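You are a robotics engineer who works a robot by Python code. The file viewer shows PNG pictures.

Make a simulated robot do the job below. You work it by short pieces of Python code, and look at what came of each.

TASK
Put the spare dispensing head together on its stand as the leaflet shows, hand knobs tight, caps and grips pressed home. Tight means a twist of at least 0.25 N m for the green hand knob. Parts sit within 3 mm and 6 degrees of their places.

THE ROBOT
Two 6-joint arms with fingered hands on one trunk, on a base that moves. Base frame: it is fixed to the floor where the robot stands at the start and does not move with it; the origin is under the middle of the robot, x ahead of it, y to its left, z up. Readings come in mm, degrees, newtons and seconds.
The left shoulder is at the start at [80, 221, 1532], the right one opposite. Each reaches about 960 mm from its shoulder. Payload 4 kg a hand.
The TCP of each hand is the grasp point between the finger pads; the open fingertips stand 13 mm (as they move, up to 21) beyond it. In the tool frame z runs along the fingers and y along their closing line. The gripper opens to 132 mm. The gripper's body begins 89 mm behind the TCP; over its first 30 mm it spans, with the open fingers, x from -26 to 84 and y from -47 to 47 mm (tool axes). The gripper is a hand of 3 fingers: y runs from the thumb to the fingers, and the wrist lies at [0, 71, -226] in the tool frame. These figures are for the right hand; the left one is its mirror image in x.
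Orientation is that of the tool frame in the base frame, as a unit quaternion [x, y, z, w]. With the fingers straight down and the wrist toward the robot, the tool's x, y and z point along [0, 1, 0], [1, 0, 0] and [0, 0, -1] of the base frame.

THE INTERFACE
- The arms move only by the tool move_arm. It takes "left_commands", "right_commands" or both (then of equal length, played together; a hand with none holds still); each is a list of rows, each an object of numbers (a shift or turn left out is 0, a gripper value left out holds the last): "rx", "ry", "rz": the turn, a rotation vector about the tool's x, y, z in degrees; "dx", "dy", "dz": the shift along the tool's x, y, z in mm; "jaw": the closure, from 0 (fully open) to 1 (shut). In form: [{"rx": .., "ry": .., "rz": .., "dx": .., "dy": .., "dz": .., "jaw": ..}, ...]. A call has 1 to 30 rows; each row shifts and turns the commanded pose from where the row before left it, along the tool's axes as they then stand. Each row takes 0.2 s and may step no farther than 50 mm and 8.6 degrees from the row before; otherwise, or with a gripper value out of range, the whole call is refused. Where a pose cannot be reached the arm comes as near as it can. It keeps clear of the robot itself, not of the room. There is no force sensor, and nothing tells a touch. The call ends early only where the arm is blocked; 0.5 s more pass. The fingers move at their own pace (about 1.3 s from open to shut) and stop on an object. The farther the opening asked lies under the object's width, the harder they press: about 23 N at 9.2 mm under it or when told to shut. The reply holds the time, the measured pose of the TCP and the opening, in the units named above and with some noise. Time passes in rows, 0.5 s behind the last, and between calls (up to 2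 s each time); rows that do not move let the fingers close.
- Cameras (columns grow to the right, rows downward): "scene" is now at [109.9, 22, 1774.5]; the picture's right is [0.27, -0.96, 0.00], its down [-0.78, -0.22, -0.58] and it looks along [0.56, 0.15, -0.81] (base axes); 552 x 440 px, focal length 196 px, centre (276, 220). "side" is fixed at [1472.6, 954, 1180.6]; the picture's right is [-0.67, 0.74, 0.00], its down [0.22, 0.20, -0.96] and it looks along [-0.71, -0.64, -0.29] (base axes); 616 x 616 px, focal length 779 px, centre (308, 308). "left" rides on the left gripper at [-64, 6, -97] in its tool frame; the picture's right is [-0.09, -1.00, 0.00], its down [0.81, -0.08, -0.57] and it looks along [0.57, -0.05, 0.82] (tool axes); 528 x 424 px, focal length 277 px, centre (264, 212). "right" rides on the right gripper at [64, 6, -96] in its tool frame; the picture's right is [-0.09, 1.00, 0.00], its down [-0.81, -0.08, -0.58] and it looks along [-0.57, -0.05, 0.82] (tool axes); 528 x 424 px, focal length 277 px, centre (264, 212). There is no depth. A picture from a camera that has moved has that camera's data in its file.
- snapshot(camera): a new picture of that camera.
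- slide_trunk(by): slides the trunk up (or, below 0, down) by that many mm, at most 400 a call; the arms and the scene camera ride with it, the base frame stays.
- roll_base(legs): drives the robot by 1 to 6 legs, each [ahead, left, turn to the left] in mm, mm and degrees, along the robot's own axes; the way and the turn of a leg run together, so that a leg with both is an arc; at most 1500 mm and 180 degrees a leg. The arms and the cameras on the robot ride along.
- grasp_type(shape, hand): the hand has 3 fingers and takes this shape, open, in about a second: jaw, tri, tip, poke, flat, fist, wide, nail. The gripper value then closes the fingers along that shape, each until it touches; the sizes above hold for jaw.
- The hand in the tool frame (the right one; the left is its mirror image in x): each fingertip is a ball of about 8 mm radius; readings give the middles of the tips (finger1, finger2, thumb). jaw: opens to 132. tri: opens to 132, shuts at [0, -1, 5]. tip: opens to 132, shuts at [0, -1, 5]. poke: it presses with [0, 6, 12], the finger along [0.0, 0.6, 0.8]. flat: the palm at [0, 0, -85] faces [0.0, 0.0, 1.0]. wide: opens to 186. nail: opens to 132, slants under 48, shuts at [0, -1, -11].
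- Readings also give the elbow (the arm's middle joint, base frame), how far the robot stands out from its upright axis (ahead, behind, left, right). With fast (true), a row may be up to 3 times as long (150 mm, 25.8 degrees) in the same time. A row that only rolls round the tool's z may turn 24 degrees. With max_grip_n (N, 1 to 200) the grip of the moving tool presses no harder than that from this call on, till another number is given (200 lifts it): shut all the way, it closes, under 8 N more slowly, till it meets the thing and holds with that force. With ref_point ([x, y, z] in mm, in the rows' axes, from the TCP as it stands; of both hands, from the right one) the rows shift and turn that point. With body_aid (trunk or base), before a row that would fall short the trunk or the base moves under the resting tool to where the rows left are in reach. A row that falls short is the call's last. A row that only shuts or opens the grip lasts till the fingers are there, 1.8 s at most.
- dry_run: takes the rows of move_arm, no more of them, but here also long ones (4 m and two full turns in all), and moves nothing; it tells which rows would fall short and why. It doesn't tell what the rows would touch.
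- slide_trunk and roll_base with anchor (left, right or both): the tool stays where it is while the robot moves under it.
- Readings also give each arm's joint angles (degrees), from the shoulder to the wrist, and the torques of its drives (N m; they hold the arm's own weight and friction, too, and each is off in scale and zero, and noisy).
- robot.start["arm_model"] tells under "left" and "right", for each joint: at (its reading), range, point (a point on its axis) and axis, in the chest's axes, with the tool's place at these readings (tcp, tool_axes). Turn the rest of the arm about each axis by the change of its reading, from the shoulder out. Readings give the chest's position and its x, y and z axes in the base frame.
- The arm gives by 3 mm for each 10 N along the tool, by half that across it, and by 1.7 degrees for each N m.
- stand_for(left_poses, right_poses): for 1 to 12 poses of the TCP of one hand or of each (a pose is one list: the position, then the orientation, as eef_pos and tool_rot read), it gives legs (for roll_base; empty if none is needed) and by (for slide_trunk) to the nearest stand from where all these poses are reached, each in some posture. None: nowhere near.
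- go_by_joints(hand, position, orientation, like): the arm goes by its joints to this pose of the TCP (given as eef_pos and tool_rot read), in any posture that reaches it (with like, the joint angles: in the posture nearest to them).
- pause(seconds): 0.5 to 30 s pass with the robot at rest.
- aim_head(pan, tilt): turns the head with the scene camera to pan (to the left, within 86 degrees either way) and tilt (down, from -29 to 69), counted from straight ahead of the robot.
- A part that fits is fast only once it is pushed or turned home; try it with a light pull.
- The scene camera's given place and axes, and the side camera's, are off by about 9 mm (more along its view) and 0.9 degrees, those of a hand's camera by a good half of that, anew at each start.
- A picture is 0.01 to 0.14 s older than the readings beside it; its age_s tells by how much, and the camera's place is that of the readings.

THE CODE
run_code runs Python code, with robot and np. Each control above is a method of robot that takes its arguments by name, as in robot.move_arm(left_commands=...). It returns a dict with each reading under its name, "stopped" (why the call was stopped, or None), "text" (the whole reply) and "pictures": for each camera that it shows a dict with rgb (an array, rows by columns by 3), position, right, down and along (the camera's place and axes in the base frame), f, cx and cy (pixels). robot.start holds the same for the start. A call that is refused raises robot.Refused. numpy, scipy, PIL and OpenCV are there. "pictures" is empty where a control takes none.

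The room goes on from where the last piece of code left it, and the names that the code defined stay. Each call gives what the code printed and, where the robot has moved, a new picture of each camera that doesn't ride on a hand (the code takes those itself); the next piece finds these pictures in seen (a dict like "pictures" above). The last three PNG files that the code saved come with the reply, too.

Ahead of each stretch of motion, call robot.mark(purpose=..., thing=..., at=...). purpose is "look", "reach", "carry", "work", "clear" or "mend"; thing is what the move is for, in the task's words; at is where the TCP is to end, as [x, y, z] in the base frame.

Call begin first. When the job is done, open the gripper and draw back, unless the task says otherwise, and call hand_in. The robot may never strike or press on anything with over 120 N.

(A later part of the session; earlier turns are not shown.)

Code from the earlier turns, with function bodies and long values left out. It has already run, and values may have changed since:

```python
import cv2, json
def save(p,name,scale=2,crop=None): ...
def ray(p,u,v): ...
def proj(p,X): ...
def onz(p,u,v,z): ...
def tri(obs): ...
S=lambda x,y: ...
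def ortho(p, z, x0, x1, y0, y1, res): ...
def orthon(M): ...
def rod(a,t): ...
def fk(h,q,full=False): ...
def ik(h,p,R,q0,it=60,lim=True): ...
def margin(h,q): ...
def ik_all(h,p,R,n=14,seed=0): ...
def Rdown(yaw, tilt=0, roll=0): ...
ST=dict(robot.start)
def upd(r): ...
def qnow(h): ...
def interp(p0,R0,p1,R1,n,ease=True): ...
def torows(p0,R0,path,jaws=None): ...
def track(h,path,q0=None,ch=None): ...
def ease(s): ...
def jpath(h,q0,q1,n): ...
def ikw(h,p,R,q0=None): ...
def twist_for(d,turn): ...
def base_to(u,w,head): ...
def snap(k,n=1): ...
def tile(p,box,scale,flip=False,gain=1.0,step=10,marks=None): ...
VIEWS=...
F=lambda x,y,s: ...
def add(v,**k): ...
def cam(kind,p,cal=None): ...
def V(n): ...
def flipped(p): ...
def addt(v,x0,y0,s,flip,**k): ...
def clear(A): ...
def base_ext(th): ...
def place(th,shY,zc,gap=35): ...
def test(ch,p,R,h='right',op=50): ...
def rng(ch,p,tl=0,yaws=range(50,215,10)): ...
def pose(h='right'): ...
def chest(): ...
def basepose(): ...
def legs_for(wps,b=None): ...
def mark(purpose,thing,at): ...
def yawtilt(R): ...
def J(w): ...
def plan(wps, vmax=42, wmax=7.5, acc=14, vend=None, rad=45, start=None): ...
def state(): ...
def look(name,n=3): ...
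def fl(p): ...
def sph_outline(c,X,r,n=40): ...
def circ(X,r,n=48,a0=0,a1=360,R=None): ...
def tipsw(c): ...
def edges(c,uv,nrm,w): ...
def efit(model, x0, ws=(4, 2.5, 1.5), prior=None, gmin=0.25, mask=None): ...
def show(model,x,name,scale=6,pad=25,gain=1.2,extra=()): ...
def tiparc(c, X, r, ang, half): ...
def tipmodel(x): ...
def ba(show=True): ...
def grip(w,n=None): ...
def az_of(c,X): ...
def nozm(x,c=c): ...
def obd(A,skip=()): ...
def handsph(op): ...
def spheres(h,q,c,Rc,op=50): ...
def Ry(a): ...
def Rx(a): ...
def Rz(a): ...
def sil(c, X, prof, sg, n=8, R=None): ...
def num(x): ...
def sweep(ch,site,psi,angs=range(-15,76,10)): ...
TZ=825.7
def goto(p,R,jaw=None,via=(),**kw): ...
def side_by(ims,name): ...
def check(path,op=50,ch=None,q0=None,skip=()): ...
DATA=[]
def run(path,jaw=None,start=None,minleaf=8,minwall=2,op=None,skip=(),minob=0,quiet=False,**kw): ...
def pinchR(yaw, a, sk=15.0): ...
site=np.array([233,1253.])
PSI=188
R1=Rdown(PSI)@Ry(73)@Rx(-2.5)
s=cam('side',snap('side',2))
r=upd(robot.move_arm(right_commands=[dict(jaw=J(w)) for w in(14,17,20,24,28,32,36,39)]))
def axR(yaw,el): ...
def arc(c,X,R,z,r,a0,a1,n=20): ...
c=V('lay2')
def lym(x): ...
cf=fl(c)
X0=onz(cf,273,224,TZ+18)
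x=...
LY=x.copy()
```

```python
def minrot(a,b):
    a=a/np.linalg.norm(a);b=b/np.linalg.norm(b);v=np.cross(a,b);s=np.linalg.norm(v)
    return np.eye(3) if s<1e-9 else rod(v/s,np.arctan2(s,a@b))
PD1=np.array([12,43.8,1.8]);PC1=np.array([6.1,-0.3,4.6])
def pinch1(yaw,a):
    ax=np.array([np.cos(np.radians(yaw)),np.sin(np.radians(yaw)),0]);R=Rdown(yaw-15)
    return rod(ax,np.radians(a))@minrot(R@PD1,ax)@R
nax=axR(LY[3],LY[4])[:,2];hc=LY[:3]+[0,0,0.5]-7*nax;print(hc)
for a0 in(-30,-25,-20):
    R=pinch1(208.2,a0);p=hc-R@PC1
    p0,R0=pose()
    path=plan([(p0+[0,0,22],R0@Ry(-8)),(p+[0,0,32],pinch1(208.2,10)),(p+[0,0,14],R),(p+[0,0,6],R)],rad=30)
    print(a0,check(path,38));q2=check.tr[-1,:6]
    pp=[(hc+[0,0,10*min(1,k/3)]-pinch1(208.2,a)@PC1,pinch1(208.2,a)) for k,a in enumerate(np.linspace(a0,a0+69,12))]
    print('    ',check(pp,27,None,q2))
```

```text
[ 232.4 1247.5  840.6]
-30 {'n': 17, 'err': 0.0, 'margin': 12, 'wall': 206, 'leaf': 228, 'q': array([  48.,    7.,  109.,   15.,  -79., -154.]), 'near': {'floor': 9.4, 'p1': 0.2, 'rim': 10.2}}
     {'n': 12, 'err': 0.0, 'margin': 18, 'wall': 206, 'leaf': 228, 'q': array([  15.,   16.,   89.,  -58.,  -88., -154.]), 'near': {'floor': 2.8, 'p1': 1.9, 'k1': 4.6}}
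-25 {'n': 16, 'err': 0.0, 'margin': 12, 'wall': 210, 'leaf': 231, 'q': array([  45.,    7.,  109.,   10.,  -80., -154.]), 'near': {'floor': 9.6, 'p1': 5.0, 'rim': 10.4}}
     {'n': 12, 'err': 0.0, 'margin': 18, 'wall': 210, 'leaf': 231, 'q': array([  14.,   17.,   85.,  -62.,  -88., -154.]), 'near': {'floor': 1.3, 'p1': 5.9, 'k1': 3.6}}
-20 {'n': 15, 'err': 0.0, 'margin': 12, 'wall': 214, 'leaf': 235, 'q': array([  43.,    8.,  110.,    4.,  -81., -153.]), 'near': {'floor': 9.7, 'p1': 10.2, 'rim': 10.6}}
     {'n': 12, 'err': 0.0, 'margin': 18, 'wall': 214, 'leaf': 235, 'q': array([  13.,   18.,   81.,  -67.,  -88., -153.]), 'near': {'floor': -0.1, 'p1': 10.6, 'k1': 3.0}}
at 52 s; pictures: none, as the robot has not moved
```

```python
A0=-25;R=pinch1(208.2,A0);p=hc-R@PC1;p0,R0=pose()
mark('mend','yellow nozzle',p)
run(plan([(p0+[0,0,22],R0@Ry(-8)),(p+[0,0,32],pinch1(208.2,10)),(p+[0,0,14],R),(p+[0,0,6],R)],rad=30))
c=look('lay3');s=cam('side',snap('side',2));c0=V('lay2')
def lym2(x):
    X=x[:3];Rr=axR(x[3],x[4])
    return [(c,circ(X,4.36,20,R=Rr)),(c,circ(X,13.05,40,R=Rr)),(s,circ(X-28*Rr[:,2],8.1,30,R=Rr)),(s,circ(X-12*Rr[:,2],14.7,30,R=Rr))]
show(lym2,LY,'a.png',scale=7,pad=40)
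```

```text
{'n': 16, 'err': 0.0, 'margin': 12, 'wall': 210, 'leaf': 231, 'q': array([  45.,    7.,  109.,   10.,  -80., -154.]), 'near': {'floor': 9.5, 'p1': 5.0, 'rim': 10.4}}
tcp [ 232.4 1251.3  852. ] yaw/tilt/roll [-164.8  -13.3   20.4] w 38.2 tips [[11.8, 27.1, 5.8], [-12.1, 26.7, 5.1], [-0.1, -28.7, 4.2]] err [ 0.3  0.  -1.3] [-0.3 -0.3  0.1]
at 56 s; pictures: scene, side, a.png
```

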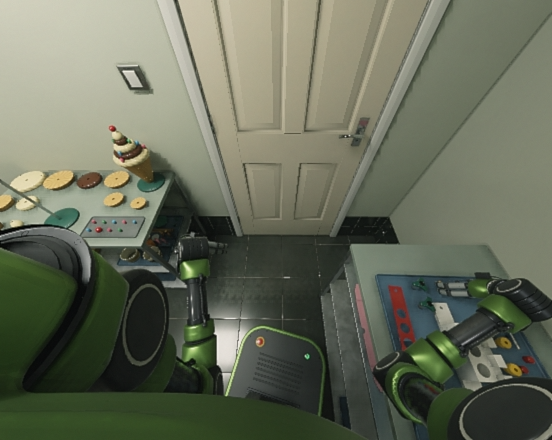

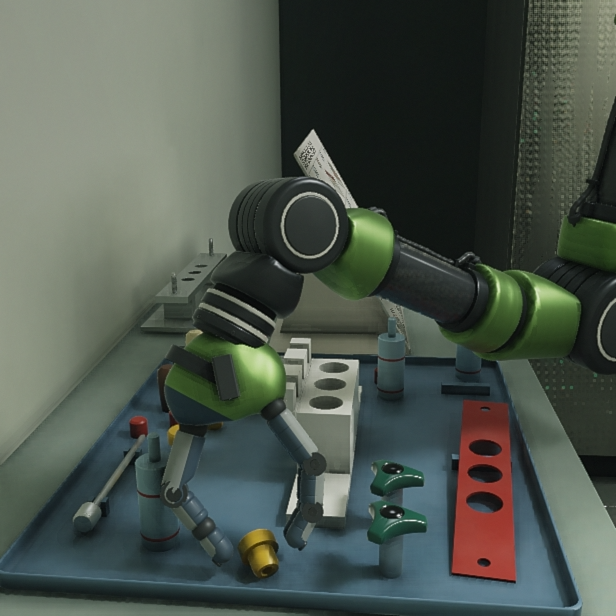

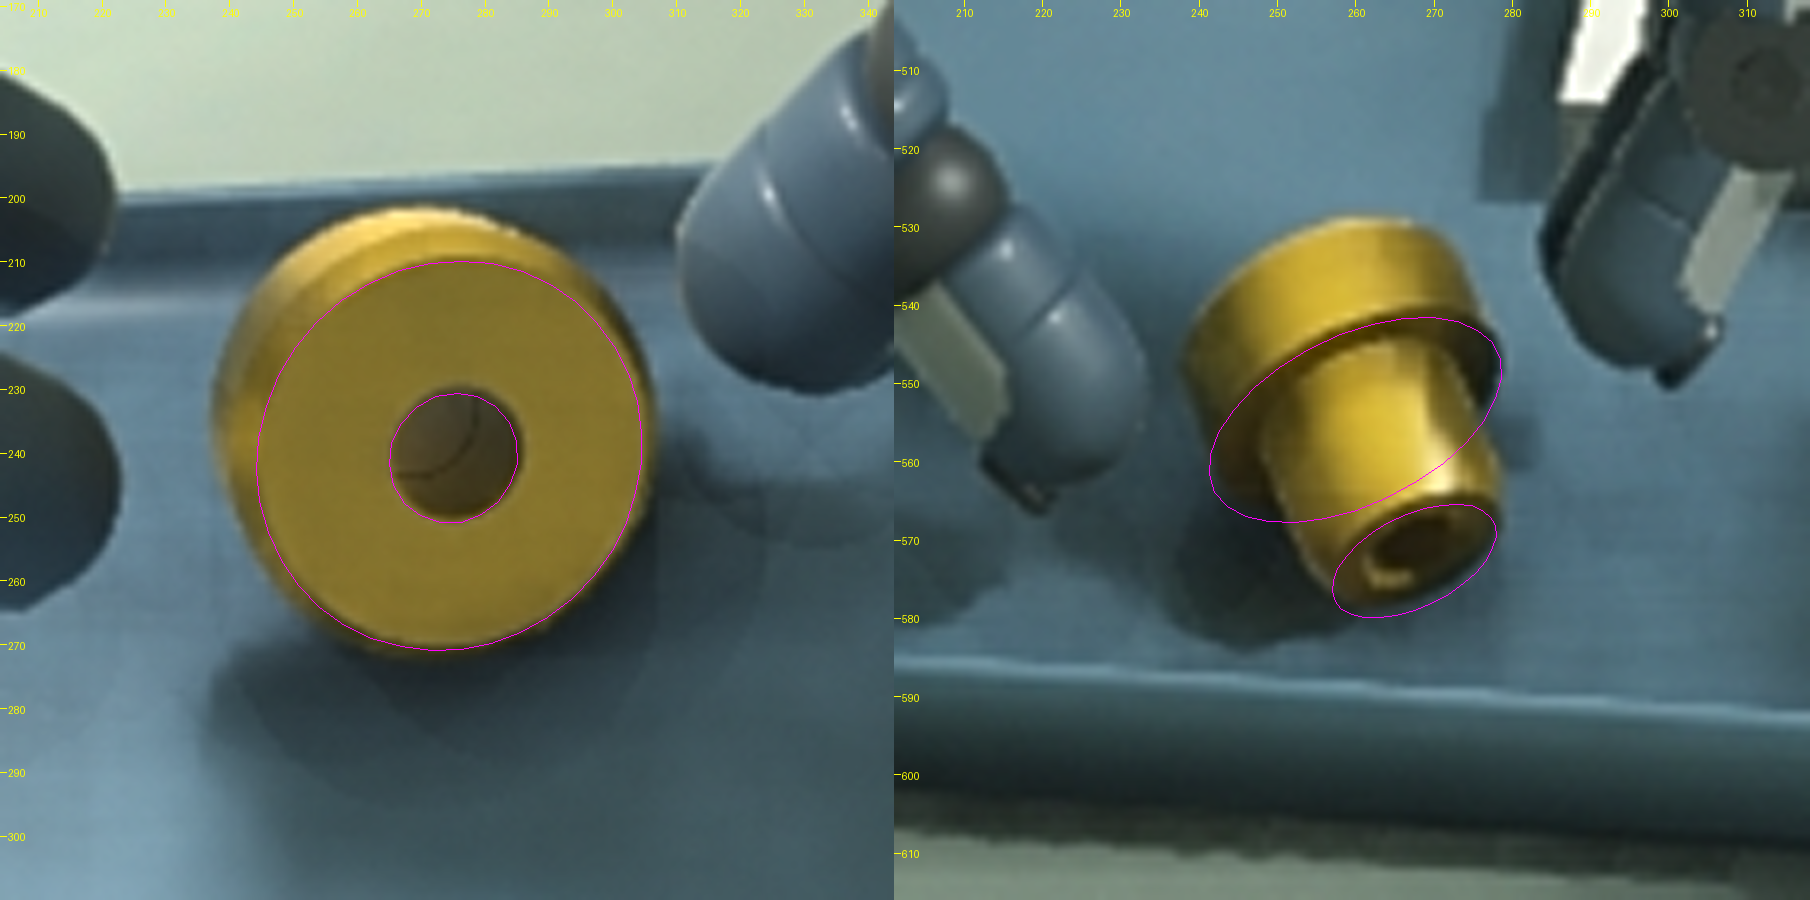

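```python
def lym3(x):
    X=x[:3];Rr=axR(x[3],x[4])
    return [(c,circ(X,4.4,20,R=Rr)),(c,arc(c,X,Rr,0,13.05,-90,90)),(c0,arc(c0,X,Rr,-12,14.7,-80,80,30)),(c0,arc(c0,X,Rr,-28,8.1,-80,80))]+[(c0,sil(c0,X,pr,g,8,Rr)) for g in(-1,1) for pr in(((-11,14.7),(-3,14.7)),((-22,9.6),(-16,9.6)))]
LY=efit(lym3,LY,ws=(2,1.5));print(LY,efit.info)
nax=axR(LY[3],LY[4])[:,2];hc=LY[:3]-7*nax;PY=LY[3]-90;R=pinch1(PY,A0);p=hc-R@PC1;print(hc,p)
goto(p,R,J(33),vmax=4)
pp,RR=pose();print('pinch middle - head middle, in nozzle axes',axR(LY[3],LY[4]).T@(pp+RR@PC1-hc))
```

```text
[ 235.7 1241.9  842.9  298.7   21.6] n 122/122 med 0.14
[ 232.5 1247.6  840.3] [ 232.2 1251.4  847. ]
{'n': 2, 'err': 0.0, 'margin': 18, 'wall': 210, 'leaf': 231, 'q': array([  45.,    7.,  108.,   10.,  -78., -154.]), 'near': {'floor': 5.4, 'p1': 5.0}}
tcp [ 233.8 1250.2  847. ] yaw/tilt/roll [-164.3  -13.9   20.6] w 33.0 tips [[12.8, 23.9, 3.9], [-12.0, 24.4, 5.7], [-0.5, -25.4, 4.6]] err [ 1.6 -1.2  0. ] [ 0.1  0.2 -0. ]
pinch middle - head middle, in nozzle axes [-0.7 -0.8  1.7]
at 57 s; pictures: scene, side
```

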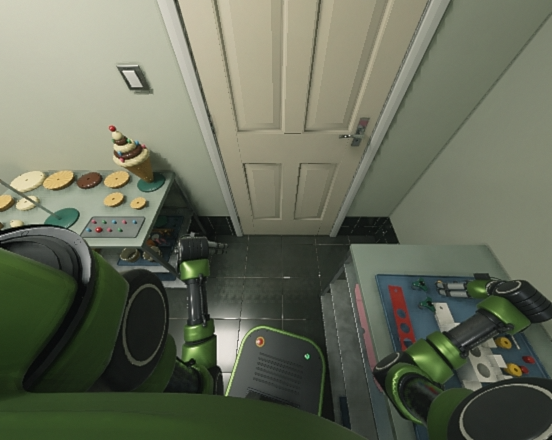

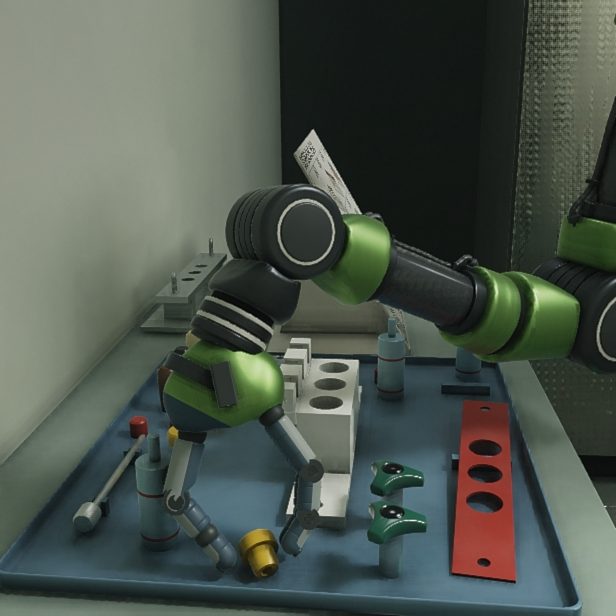

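```python
np.set_printoptions(precision=2)
def qerr(d):
    c_,Rc=d['ch'];q=d['tr'][-1,:6]
    qa,_=ik('right',Rc.T@(d['p']-c_),Rc.T@d['R'],q,it=80);qb,_=ik('right',Rc.T@(d['path'][-1][0]-c_),Rc.T@d['path'][-1][1],q,it=80)
    qs,_=ik('right',Rc.T@(d['p0']-c_),Rc.T@d['R0'],d['q0'],it=80)
    return qa-qb,np.vstack([qs,d['tr'][:,:6]])
for d in DATA:
    e,Q=qerr(d);print('err',e,' total dq',Q[-1]-Q[0],' last',Q[-1]-Q[-2],'perr',d['p']-d['path'][-1][0])
np.set_printoptions(precision=1)
```

```text
err [-0.01 -0.15  0.29 -0.33 -0.23  0.52]  total dq [ -2.21 -12.2   18.39   8.75  37.81 -69.09]  last [ 0.22 -0.17  0.21  1.32  1.09 -2.8 ] perr [-0.03 -0.93  0.7 ]
err [-0.07 -0.3   0.73  0.21  0.04 -0.15]  total dq [-17.56  27.09 -71.91 -51.91 -12.11  -2.09]  last [-0.16  1.68 -4.54 -1.03 -0.1   1.2 ] perr [-0.63  0.43 -0.4 ]
err [-0.01 -0.21  0.43 -0.02 -0.13 -0.45]  total dq [ 0.07  1.17 -3.46  0.11  0.51  1.95]  last [ 0.03  0.61 -1.79  0.06  0.26  1.  ] perr [-0.51 -0.56  0.7 ]
err [-0.2  -0.03 -0.1  -0.42  0.18 -0.1 ]  total dq [ 31.59 -31.7   74.97  82.4   19.98  -3.85]  last [ 0.49 -0.55 -1.04  1.1   1.6  -0.27] perr [ 0.3   0.02 -1.26]
err [ 0.33  0.17 -0.22  0.31 -0.1  -0.23]  total dq [ 0.26 -0.16 -0.76  0.81  0.78 -0.61]  last [ 0.13 -0.08 -0.39  0.41  0.39 -0.31] perr [ 1.59 -1.23  0.02]
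at 57 s; pictures: none, as the robot has not moved
```

```python
c3=V('lay3');c4=look('lay4');Rr=axR(LY[3],LY[4])
for cc in(c3,c4):
    m=lambda x:[(cc,circ(LY[:3]+Rr@[x[0],x[1],0],4.4,20,R=Rr)),(cc,circ(LY[:3]+Rr@[x[0],x[1],0],13.05,40,R=Rr))]
    x=efit(m,[0,0]);print(x.round(2).tolist(),efit.info, (Rr@[x[0],x[1],0]).round(2).tolist(),'view dir',cc['along'].round(2).tolist())
# side camera: true shift of the thumb between the two pictures
s4=cam('side',snap('side',2))
a=cv2.cvtColor(s['rgb'],cv2.COLOR_RGB2GRAY).astype(np.float32);b=cv2.cvtColor(s4['rgb'],cv2.COLOR_RGB2GRAY).astype(np.float32)
def shift(a,b,box,guess=(0,0)):
    x0,y0,x1,y1=box;Wm=np.array([[1,0,x0+guess[0]],[0,1,y0+guess[1]]],np.float32)
    cc_,Wm=cv2.findTransformECC(a[y0:y1,x0:x1].copy(),b,Wm,cv2.MOTION_TRANSLATION,(3,100,1e-6),None,1);return Wm[:,2]-[x0,y0],cc_
print(shift(a,b,(290,455,325,500),(0,5)))
L=np.array([0,60,-35.]);p3,R3=VIEWS['lay3'][1]['tool'];p4,R4=pose()
print('by readings',proj(s,p4+R4@L)-proj(s,p3+R3@L),'by command',proj(s,p+R@L)-proj(s,p3+R3@L),proj(s,p3+R3@L))
```

```text
[-0.07, -0.13] n 60/60 med 0.14 [0.12, 0.04, -0.07] view dir [-0.25, 0.82, -0.52]
[0.22, -0.02] n 60/60 med 0.47 [-0.02, 0.08, 0.21] view dir [-0.25, 0.82, -0.51]
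(array([-2.7,  7.8]), 0.9372863412906189)
by readings [-2.4  4.5] by command [-0.3  5.6] [325.3 472.7]
at 57 s; pictures: none, as the robot has not moved
```

```python
goto(p,R,vmax=4)
pp,RR=pose();print('pinch middle - head middle, in nozzle axes',axR(LY[3],LY[4]).T@(pp+RR@PC1-hc))
np.set_printoptions(precision=2);e,Q=qerr(DATA[-1]);print(e,Q[-1]-Q[0]);np.set_printoptions(precision=1)
```

```text
{'n': 1, 'err': 0.0, 'margin': 18, 'wall': 210, 'leaf': 231, 'q': array([  45.,    7.,  108.,   10.,  -78., -154.]), 'near': {'floor': 5.4, 'p1': 5.0}}
tcp [ 230.1 1252.1  847.3] yaw/tilt/roll [-164.4  -13.8   20.7] w 33.0 tips [[12.8, 23.9, 3.9], [-12.0, 24.4, 5.7], [-0.5, -25.4, 4.6]] err [-2.1  0.7  0.3] [ 0.1  0.  -0. ]
pinch middle - head middle, in nozzle axes [ 0.9  1.5 -1.4]
[-0.16 -0.24  0.31 -0.01  0.01  0.25] [-0.32 -0.19  0.24 -0.3   0.1   0.22]
at 57 s; pictures: scene, side
```

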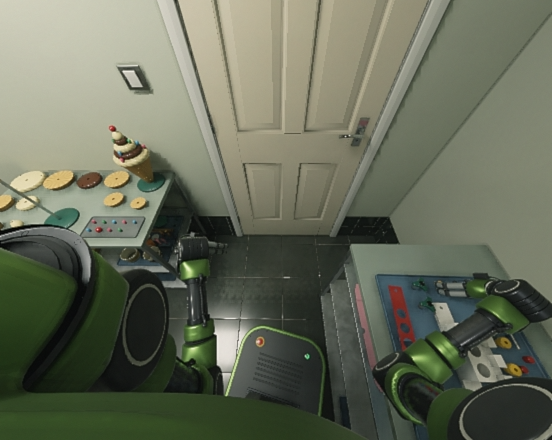

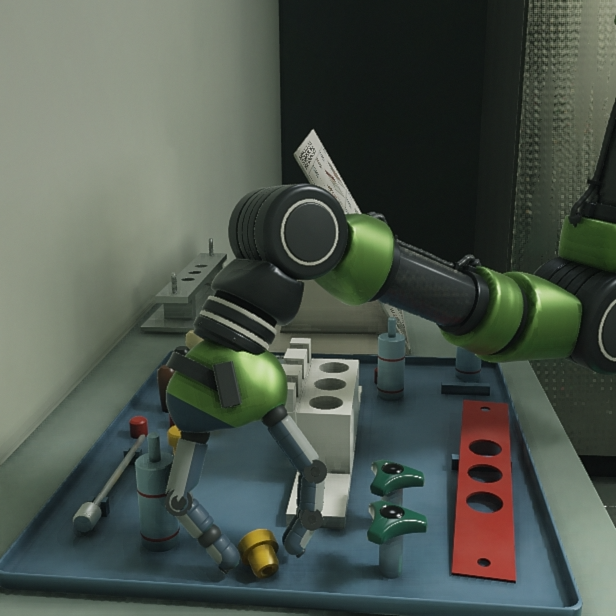

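```python
s5=cam('side',snap('side',3));c5=look('lay5');p5,R5=pose()
g=lambda k:cv2.cvtColor(k['rgb'],cv2.COLOR_RGB2GRAY).astype(np.float32)
np.set_printoptions(precision=2)
for box,L in[((300,452,328,480),np.array([0,60,-35.])),((275,200,345,265),np.array([0,71,-226.])),((175,360,250,410),np.array([0,-15,-115.]))]:
    print('3->4',shift(g(s),g(s4),box,(-1,7)),'read',proj(s,p4+R4@L)-proj(s,p3+R3@L),'cmd',proj(s,p+R@L)-proj(s,p3+R3@L))
    b2=(box[0]-2,box[1]+6,box[2]-2,box[3]+6)
    print('4->5',shift(g(s4),g(s5),b2),'read',proj(s,p5+R5@L)-proj(s,p4+R4@L),'cmd',proj(s,p+R@L)-proj(s,p4+R4@L))
for cc in(c3,c4,c5):
    m=lambda x:[(cc,circ(LY[:3]+Rr@x[:3],4.4,20,R=Rr)),(cc,circ(LY[:3]+Rr@x[:3],13.05,40,R=Rr))]
    x=efit(m,[0,0,0]);print(x,efit.info,Rr@x)
np.set_printoptions(precision=1)
```

```text
3->4 (array([-2.64,  6.58]), 0.9308742262409049) read [-2.43  4.51] cmd [-0.26  5.56]
4->5 (array([3.14, 0.51]), 0.9927202316575506) read [4.86 1.25] cmd [2.17 1.05]
3->4 (array([-3.79,  6.6 ]), 0.9848388290228144) read [-4.39  6.38] cmd [-1.77  6.7 ]
4->5 (array([3.56, 0.09]), 0.9868254300882726) read [5.17 0.29] cmd [2.61 0.32]
3->4 (array([-1.64,  7.02]), 0.9961843090380155) read [-2.51  6.04] cmd [-0.4   6.62]
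4->5 (array([3.05, 0.23]), 0.997802140052134) read [4.66 0.63] cmd [2.1  0.59]
[0.13 0.01 0.67] n 60/60 med 0.09 [ 0.27 -0.51  0.37]
[0.64 0.38 2.03] n 60/60 med 0.09 [ 0.46 -1.64  1.34]
[ 0.34 -0.16  0.02] n 60/60 med 0.11 [0.09 0.18 0.32]
at 57 s; pictures: none, as the robot has not moved
```

```python
r=upd(robot.move_arm(right_commands=[dict(jaw=J(w)) for w in(30,28,26,24,23,23)],max_grip_n=4));print(state())
c=look('lay6');I1=tile(fl(c),(190,170,350,290),5)
p0,R0=pose();pc=p0+R0@PC1
ax=np.array([np.cos(np.radians(PY)),np.sin(np.radians(PY)),0])
def turned(da,pc2):
    R=rod(ax,np.radians(da))@R0;return (np.array(pc2)-R@PC1,R)
run(plan([turned(3,pc+[0,0,5]),turned(12,pc+[1,0,9])],vmax=25,acc=10))
c=look('lay7');side_by([I1,tile(fl(c),(190,170,350,290),5)],'a.png')
```

```text
tcp [ 230.3 1252.6  847.5] yaw/tilt/roll [-164.4  -13.8   20.7] w 23.0 tips [[11.7, 21.1, 4.6], [-12.2, 18.2, 4.8], [0.2, -20.3, 3.3]]
{'n': 4, 'err': 0.0, 'margin': 18, 'wall': 213, 'leaf': 233, 'q': array([  39.,    9.,  110.,   -4.,  -82., -153.]), 'near': {'floor': 10.1, 'p1': 11.2}}
tcp [ 231.3 1252.4  855.1] yaw/tilt/roll [-165.9   -8.2   10.4] w 23.0 tips [[11.7, 21.1, 4.6], [-12.2, 18.2, 4.8], [0.2, -20.3, 3.3]] err [ 0.6 -1.4 -0.5] [-0.  -0.1 -0.1]
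at 61 s; pictures: scene, side, a.png
```

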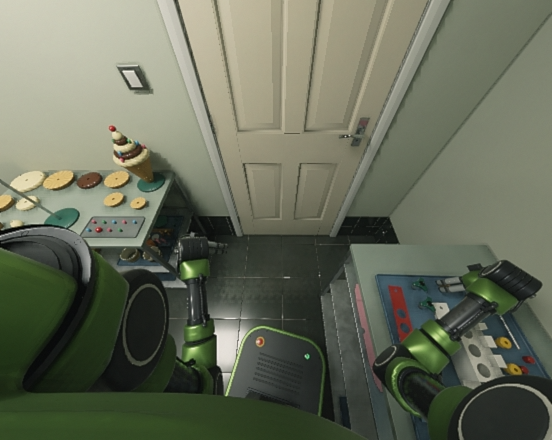

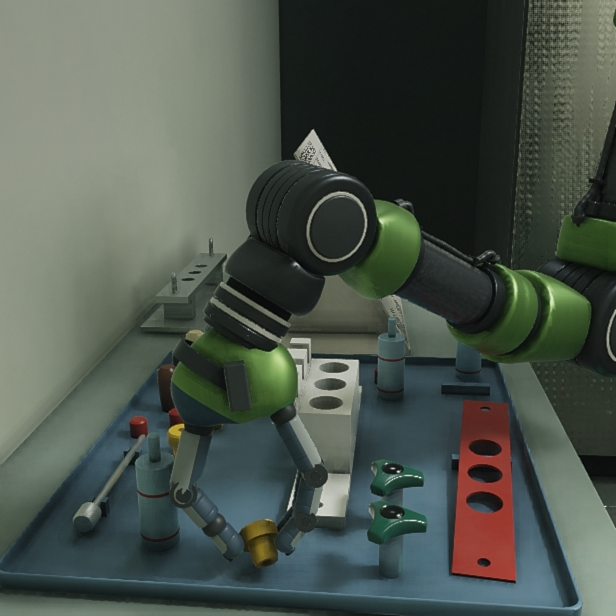

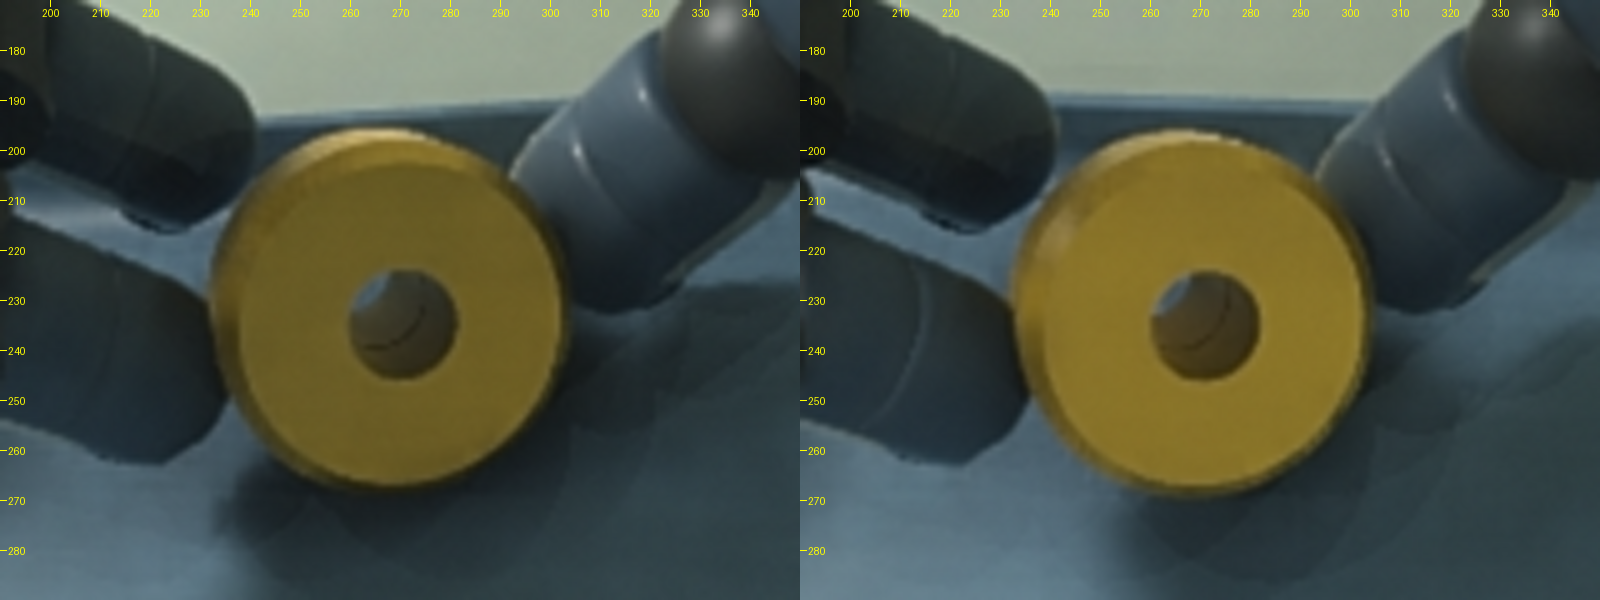

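```python
pcf=np.array([238,1248,TZ+23.6])
run(plan([turned(55,pcf+[0,0,4]),turned(67.5,pcf)],wmax=7.5,vend=8),minob=-1)
c=look('lay8');s=cam('side',snap('side',2))
side_by([tile(fl(c),(190,170,350,290),5),tile(s,(180,470,330,616),4,gain=1.3)],'a.png')
```

```text
{'n': 11, 'err': 0.0, 'margin': 17, 'wall': 223, 'leaf': 243, 'q': array([  15.,   17.,   85.,  -61.,  -87., -154.]), 'near': {'floor': 0.7, 'k1': 11.3}}
tcp [ 236.3 1255.3  848.3] yaw/tilt/roll [-164.2   16.8  -37.7] w 23.2 tips [[11.7, 21.1, 4.6], [-12.2, 19.1, 5.2], [0.2, -20.3, 3.3]] err [ 0.5  0.1 -0.3] [-0.2  0.1 -0. ]
at 64 s; pictures: scene, side, a.png
```

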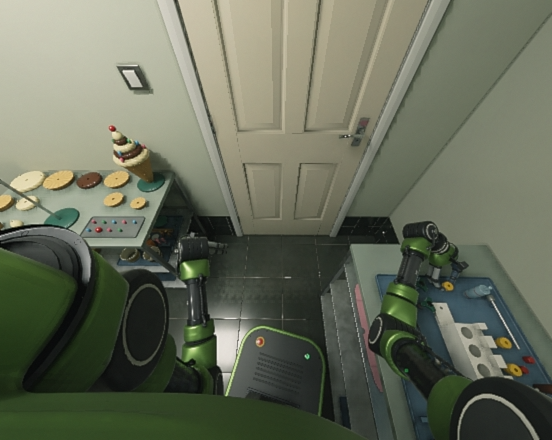

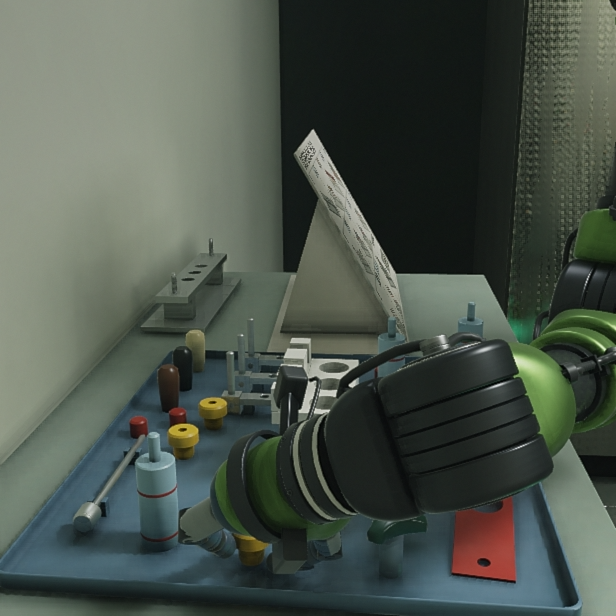

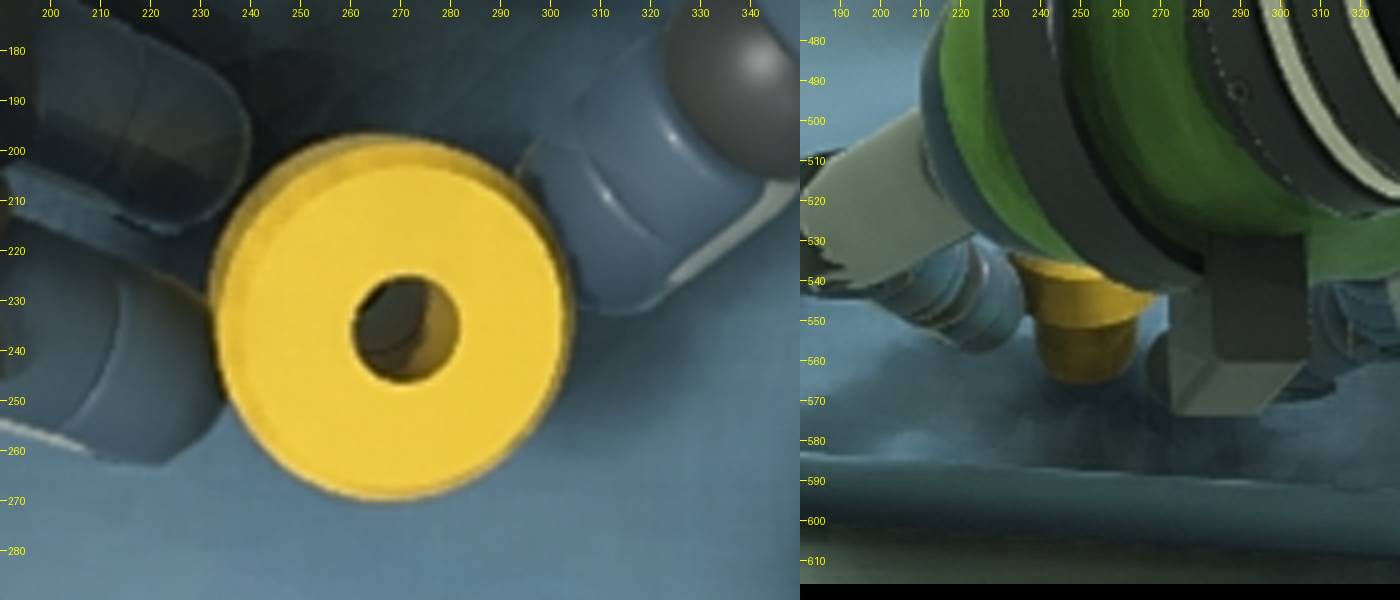

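```python
r=upd(robot.move_arm(right_commands=[dict(jaw=J(w)) for w in(26.2,27.5,29,31,34,38,40)]));print(state())
c=look('lay9');s=cam('side',snap('side',2))
side_by([tile(fl(c),(190,170,350,290),5),tile(s,(180,470,330,616),4,gain=1.3)],'a.png')
```

```text
tcp [ 235.1 1255.6  849.9] yaw/tilt/roll [-164.1   16.9  -37.7] w 40.2 tips [[12.1, 28.6, 5.4], [-12.0, 28.0, 4.0], [0.3, -28.5, 4.1]]
at 66 s; pictures: scene, side, a.png
```

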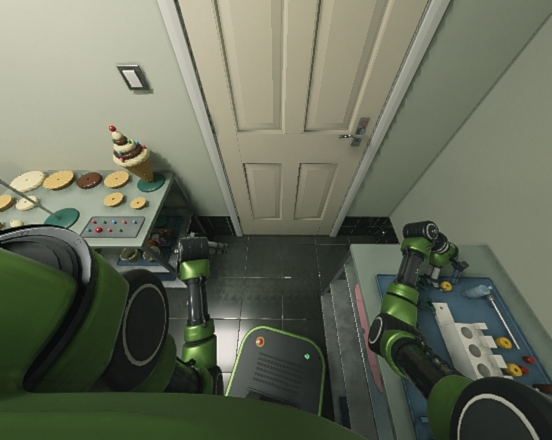

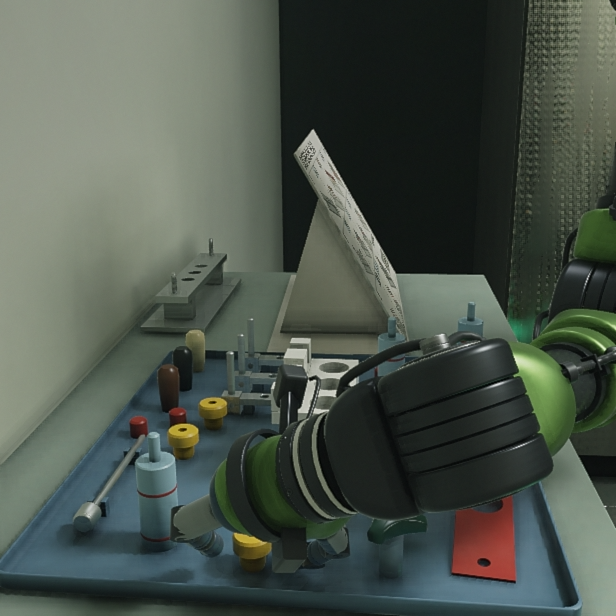

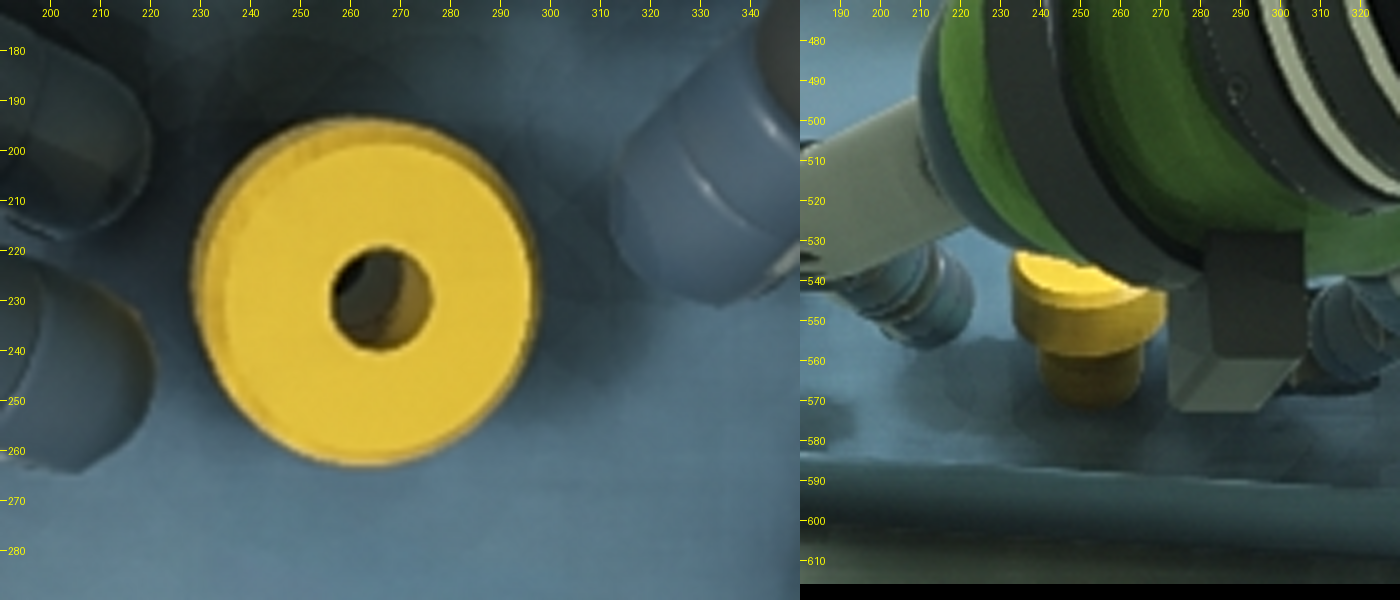

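```python
NOM={'z':None}
_run0=run
def zoff(): return 0.0 if NOM['z'] is None else NOM['z']-pose()[0][2]
def startpose():
    p,R=pose();return p+[0,0,zoff()],R
def go(wps,jaw=None,contact=False,**kw):
    pk={k:kw.pop(k) for k in list(kw) if k in('vmax','wmax','acc','vend','rad')}
    st=kw.pop('start',None) or startpose();path=plan([(np.array(p,float),R) for p,R in wps],start=st,**pk)
    if callable(jaw):jaw=jaw(len(path))
    r=run(path,jaw,start=st,**kw);z=path[-1][0][2]
    NOM['z']=None if r['stopped'] else (z if contact else z+0.35*(pose()[0][2]-z));go.last=path[-1]
    return r
def look(name,n=3):
    p=snap('right',n);d=np.array([0,0,0.6*zoff()]);p['position']=p['position']+d;t=pose();p['tool']=(t[0]+d,t[1]);p['tips']=np.array(ST['right_fingertips']);VIEWS[name]=('right',p);return V(name)
def noz_top(c,X0,z=853.7):
    def m(x):
        X=np.r_[x[:2],z];a=az_of(c,X);return [(c,circ(X,4.36,20)),(c,circ(X,13.05,30,a-80,a+80)),(c,circ(X,13.05,20,a+130,a+230))]
    x=efit(m,X0[:2],ws=(5,2.5,1.5));return x,m
c=V('lay9');X0=onz(fl(c),266.3,229.7,853.7);x,m=noz_top(c,X0);print(X0,x,efit.info)
def nozgrasp(xy,psi):
    R=Rdown(psi)@Rx(-2.5);return np.array([*xy,846.6])-R@np.array([0,1.7,4.4]),R
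tgt,R=nozgrasp(x,196);p0,R0=pose()
mark('reach','yellow nozzle',tgt)
go([(p0+[0,0,12],R0@Ry(-12)),(tgt+[0,0,12],R)],rad=20)
c=look('n1r');x,m=noz_top(c,x);print(x,efit.info);show(m,x,'a.png',pad=50)
```

```text
[ 236.4 1246.3  853.7] [ 236.5 1246.2] n 69/70 med 0.19
{'n': 8, 'err': 0.0, 'margin': 14, 'wall': 212, 'leaf': 251, 'q': array([  34.,   11.,  109.,  -15.,  -85., -158.]), 'near': {'floor': 3.4, 'k1': 2.6}}
tcp [ 238.4 1247.3  862.8] yaw/tilt/roll [-163.9   -2.4   -0.6] w 38.9 tips [[12.1, 28.6, 5.4], [-11.8, 29.1, 6.1], [0.3, -28.5, 4.1]] err [ 0.1  0.6 -0.1] [0.1 0.  0.1]
[ 236.8 1247.6] n 58/70 med 0.21
at 68 s; pictures: scene, side, a.png
```

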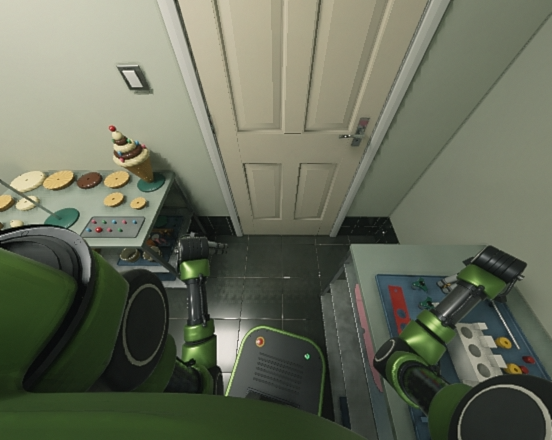

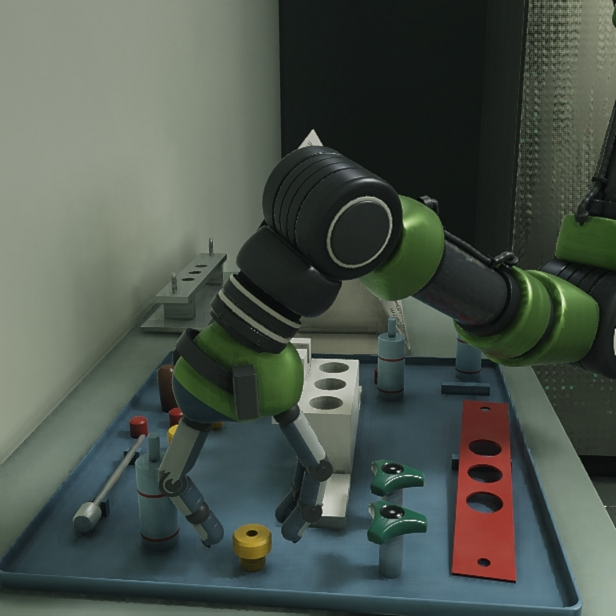

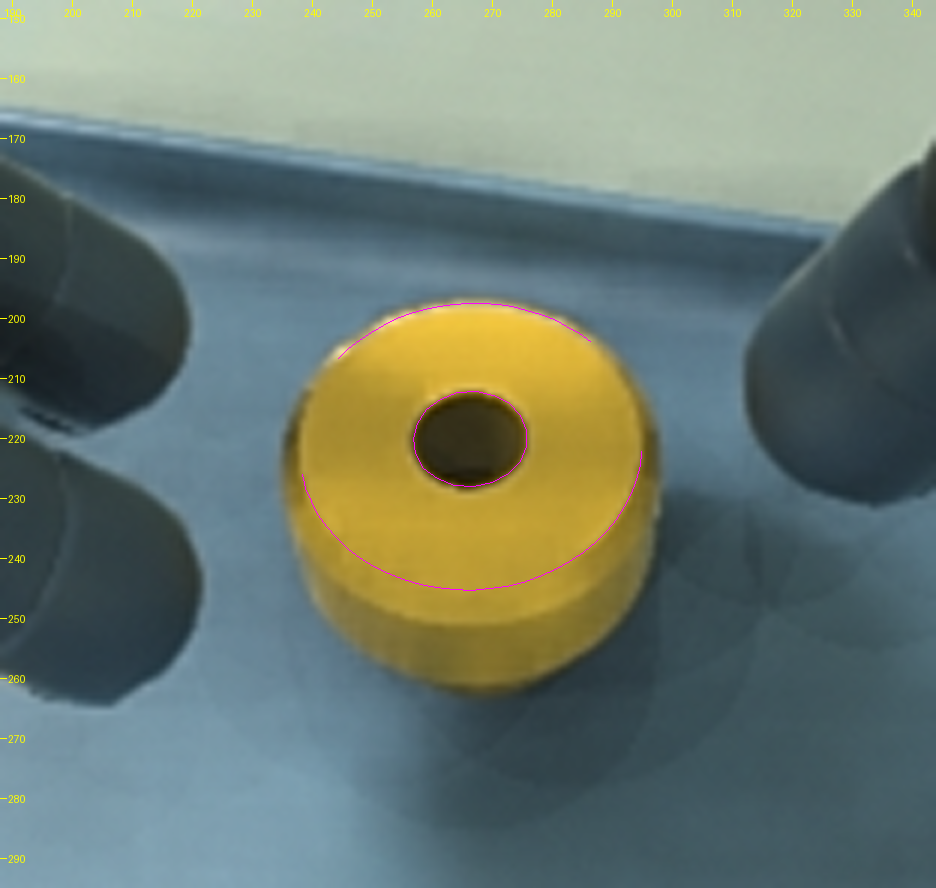

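```python
tgt,R=nozgrasp(x,196)
go([(tgt,R)],J(33),vmax=8,quiet=True)
def squeeze(ws,n):
    r=upd(robot.move_arm(right_commands=[dict(jaw=J(w)) for w in ws],max_grip_n=n));print('grip:',state())
squeeze((29,26,23,21.5,21.5),5)
c=look('n1s');I1=tile(fl(c),(200,170,340,280),5)
mark('carry','yellow nozzle',(431,596,890))
p,R=pose();go([(p+[0,0,15],R)],vmax=8,quiet=True)
c=look('n1t');side_by([I1,tile(fl(c),(200,170,340,280),5)],'a.png')
```

```text
tcp [ 240.1 1247.   850.5] yaw/tilt/roll [-163.9   -2.4   -0.5] w 33.6 tips [[11.9, 24.2, 5.9], [-11.4, 24.5, 3.9], [-0.1, -25.9, 3.8]] err [ 1.4 -1.1 -0.4] [0.2 0.  0.1]
grip: tcp [ 240.2 1247.   850.3] yaw/tilt/roll [-163.9   -2.4   -0.5] w 24.6 tips [[12.3, 19.4, 5.4], [-12.1, 19.2, 5.2], [-0.1, -20.1, 3.2]]
tcp [ 240.5 1249.6  864.6] yaw/tilt/roll [-163.9   -2.4   -0.5] w 24.6 tips [[11.4, 17.3, 5.3], [-12.1, 19.2, 5.2], [-0.1, -20.1, 3.2]] err [ 0.4  2.6 -0.7] [0. 0. 0.]
at 72 s; pictures: scene, side, a.png
```

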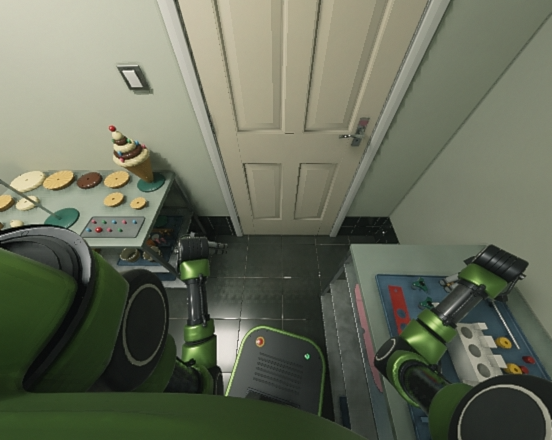

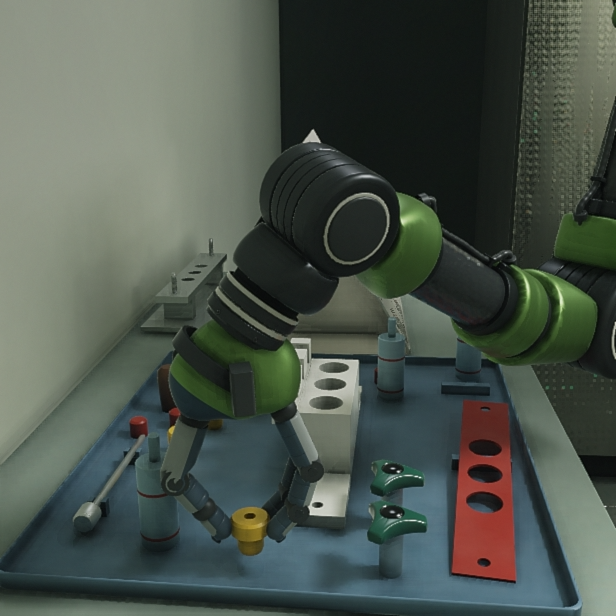

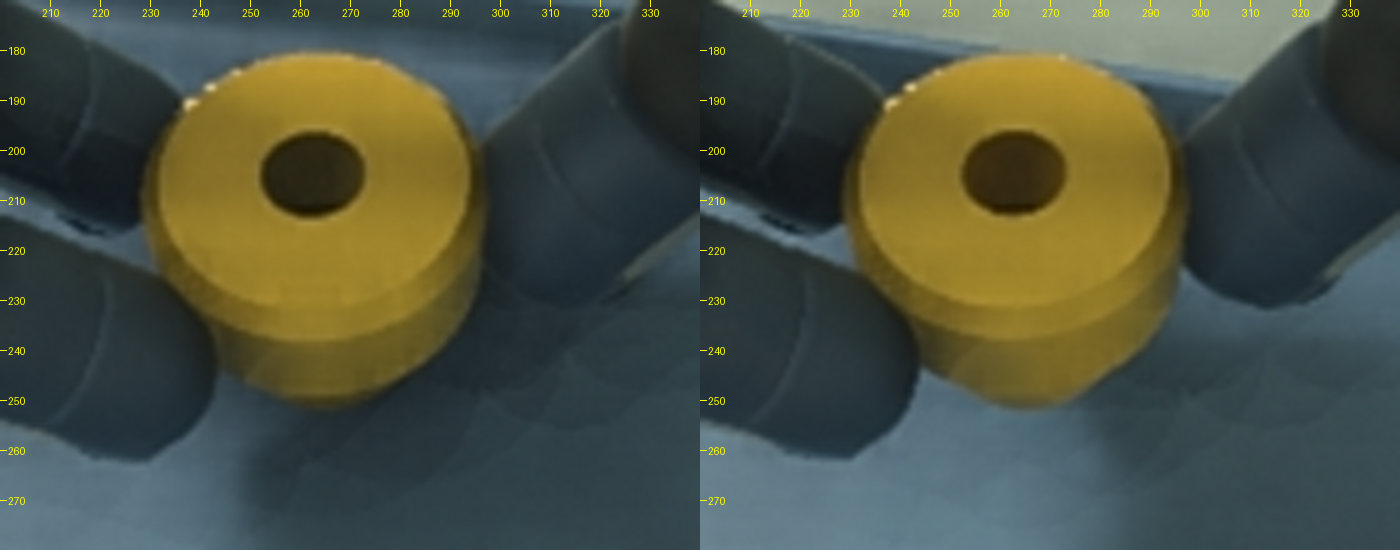

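```python
HOLE={'R':np.array([428.4,508.1,876.7]),'M':np.array([429.5,552.2,876.7]),'L':np.array([430.7,596.3,876.7])}
for zc in(1530,1550,1570):
  for shY in(660,700,740,780):
    ch=place(75,shY,zc,42);s=''
    for p_,ps in[(HOLE['R']+[0,0,12],130),(HOLE['M']+[0,0,12],130),(HOLE['L']+[0,0,12],130),((328,1078,851),170),((312,1012,851),170),((47,1118,840),172),((187,1057,885),88)]:
        t=test(ch,p_,Rdown(ps)@Rx(-2.5),op=30);s+='     --      |' if t is None else ' m%2d e%3d l%3d|'%(t[1],t[0][2],t[2][1])
    print(zc,shY,s)
```

```text
1530 660  m20 e 51 l 23| m25 e 53 l 21| m30 e 54 l 20|     --      | m39 e 41 l138| m40 e 56 l272| m 9 e 39 l213|
1530 700  m16 e 48 l 26| m21 e 51 l 23| m25 e 53 l 21| m14 e 16 l190| m50 e 52 l143| m38 e 66 l272| m 4 e 53 l213|
1530 740  m12 e 43 l 32| m16 e 48 l 26| m21 e 51 l 23| m38 e 40 l183| m51 e 59 l151| m38 e 75 l272| m 2 e 63 l213|
1530 780  m 8 e 35 l 40| m12 e 43 l 31| m17 e 48 l 26| m49 e 51 l190| m46 e 66 l156| m38 e 82 l272| m 1 e 71 l213|
1550 660  m20 e 45 l 33| m25 e 47 l 31| m30 e 48 l 30|     --      | m29 e 31 l146| m44 e 49 l272| m15 e 29 l213|
1550 700  m16 e 41 l 37| m21 e 45 l 33| m25 e 47 l 31|     --      | m43 e 45 l149| m41 e 61 l272| m 9 e 47 l213|
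1550 740  m12 e 35 l 44| m16 e 41 l 37| m21 e 45 l 33| m27 e 29 l192| m52 e 54 l156| m41 e 70 l272| m 6 e 58 l213|
1550 780  m 8 e 23 l 54| m12 e 35 l 44| m17 e 41 l 37| m41 e 43 l196| m48 e 60 l156| m41 e 77 l272| m 5 e 66 l213|
1570 660  m20 e 37 l 44| m25 e 40 l 42| m30 e 41 l 42|     --      |     --      | m40 e 42 l272|     --      |
1570 700  m16 e 32 l 48| m21 e 37 l 44| m25 e 40 l 43|     --      | m34 e 36 l155| m45 e 55 l272| m13 e 39 l213|
1570 740  m12 e 20 l 58| m16 e 32 l 49| m21 e 37 l 45|     --      | m45 e 47 l156| m44 e 65 l272| m10 e 52 l213|
1570 780      --      | m12 e 22 l 57| m17 e 32 l 49| m32 e 34 l202| m51 e 54 l156| m44 e 72 l272| m 8 e 61 l213|
at 72 s; pictures: none, as the robot has not moved
```

```python
def base_go(shY,gap=42,th=75,anchor=None):
    c_,Rc=place(th,shY,0,gap);legs,g=legs_for([(c_[0],c_[1],th)]);assert g>25,g
    kw={} if anchor is None else dict(anchor=anchor)
    r=upd(robot.roll_base(legs=legs,**kw));NOM['z']=None;print('base',basepose(),r['stopped'],state());return r
def trunk_to(z,anchor=None):
    kw={} if anchor is None else dict(anchor=anchor)
    r=upd(robot.slide_trunk(by=float(z-ST['chest position'][2]),**kw));NOM['z']=None;print('trunk',ST['chest position'][2],r['stopped'],state());return r
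mark('carry','yellow nozzle',HOLE['R']+[0,0,12])
trunk_to(1545);base_go(755)
Rn=Rdown(130)@Rx(-2.5)
wps=[((370,850,1020),Rdown(150)@Rx(-2.5)),((420,560,975),Rn),(HOLE['R']+[0,0,40]-Rn@np.array([0,1.7,0]),Rn)]
path=plan([(np.array(p,float),R) for p,R in wps],rad=80,vend=9);print(check(path,25));print(check.tr[:,[0,2,4,5,7]].T)
```

```text
trunk 1544.1 None tcp [ 240.3 1248.4 1091.4] yaw/tilt/roll [-163.9   -2.4   -0.5] w 24.6 tips [[11.4, 17.3, 5.3], [-12.1, 19.2, 5.2], [-0.1, -20.1, 3.2]]
base [-369.3  736.4   74.9] None tcp [ 241.5 1049.6 1094.3] yaw/tilt/roll [-164.    -2.3   -0.5] w 25.1 tips [[12.6, 18.0, 4.5], [-12.1, 19.2, 5.2], [-0.1, -20.1, 3.2]]
{'n': 19, 'err': 0.0, 'margin': 11, 'wall': 23, 'leaf': 55, 'q': array([  96.,   33.,   45.,  -24.,  -47., -139.]), 'near': {}}
[[  35.1   37.6   41.4   45.5   49.5   53.4   57.3   61.4   65.7   70.2   74.6   78.9   83.    86.9   90.2   92.6   94.1   95.1   95.6]
 [ 108.6  107.9  106.4  104.2  101.3   97.9   94.6   91.9   89.9   88.    85.7   82.6   78.7   74.    67.7   60.7   53.8   48.3   45.2]
 [ -84.9  -84.3  -83.4  -82.3  -81.3  -80.4  -79.7  -78.5  -76.5  -74.6  -72.7  -70.5  -68.3  -65.7  -62.3  -57.3  -52.6  -49.1  -47.1]
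 [-157.3 -155.3 -152.4 -149.1 -145.6 -141.9 -138.2 -136.4 -137.3 -138.4 -139.4 -140.2 -140.8 -141.  -140.3 -140.6 -140.2 -139.6 -139.2]
 [  14.7   16.7   19.6   22.9   26.4   30.1   33.8   35.6   34.7   33.6   32.4   28.1   24.    20.1   16.8   14.4   12.9   11.9   11.4]]
at 77 s; pictures: scene, side
```

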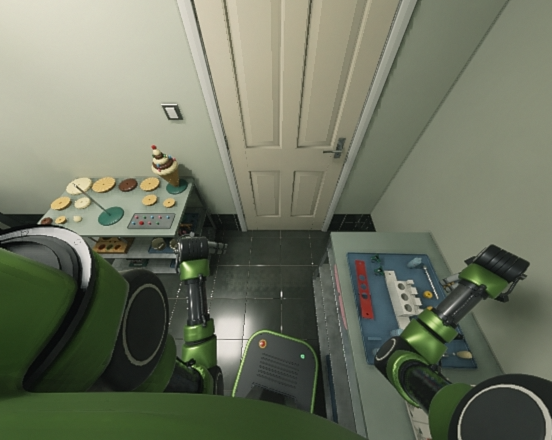

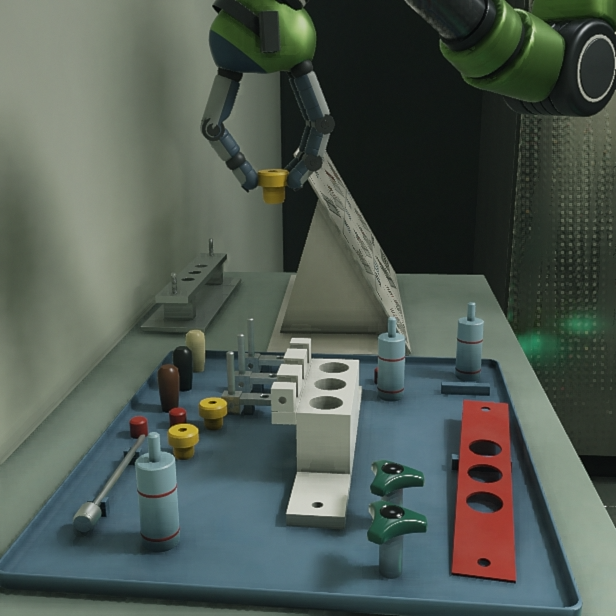

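```python
go(wps,rad=80,vend=9,quiet=True)
c=look('hR1');s=cam('side',snap('side',3));save(c['rgb'][::-1,::-1],'a.png',2.5);tile(s,(130,200,260,320),8,gain=1.5).save('b.png')
```

```text
tcp [427.  507.9 915.9] yaw/tilt/roll [130.   -1.7   1.9] w 23.8 tips [[11.7, 17.0, 4.8], [-12.1, 19.2, 5.2], [-0.1, -20.1, 3.2]] err [-2.5  1.1 -0.7] [0. 0. 0.]
at 82 s; pictures: scene, side, a.png, b.png
```

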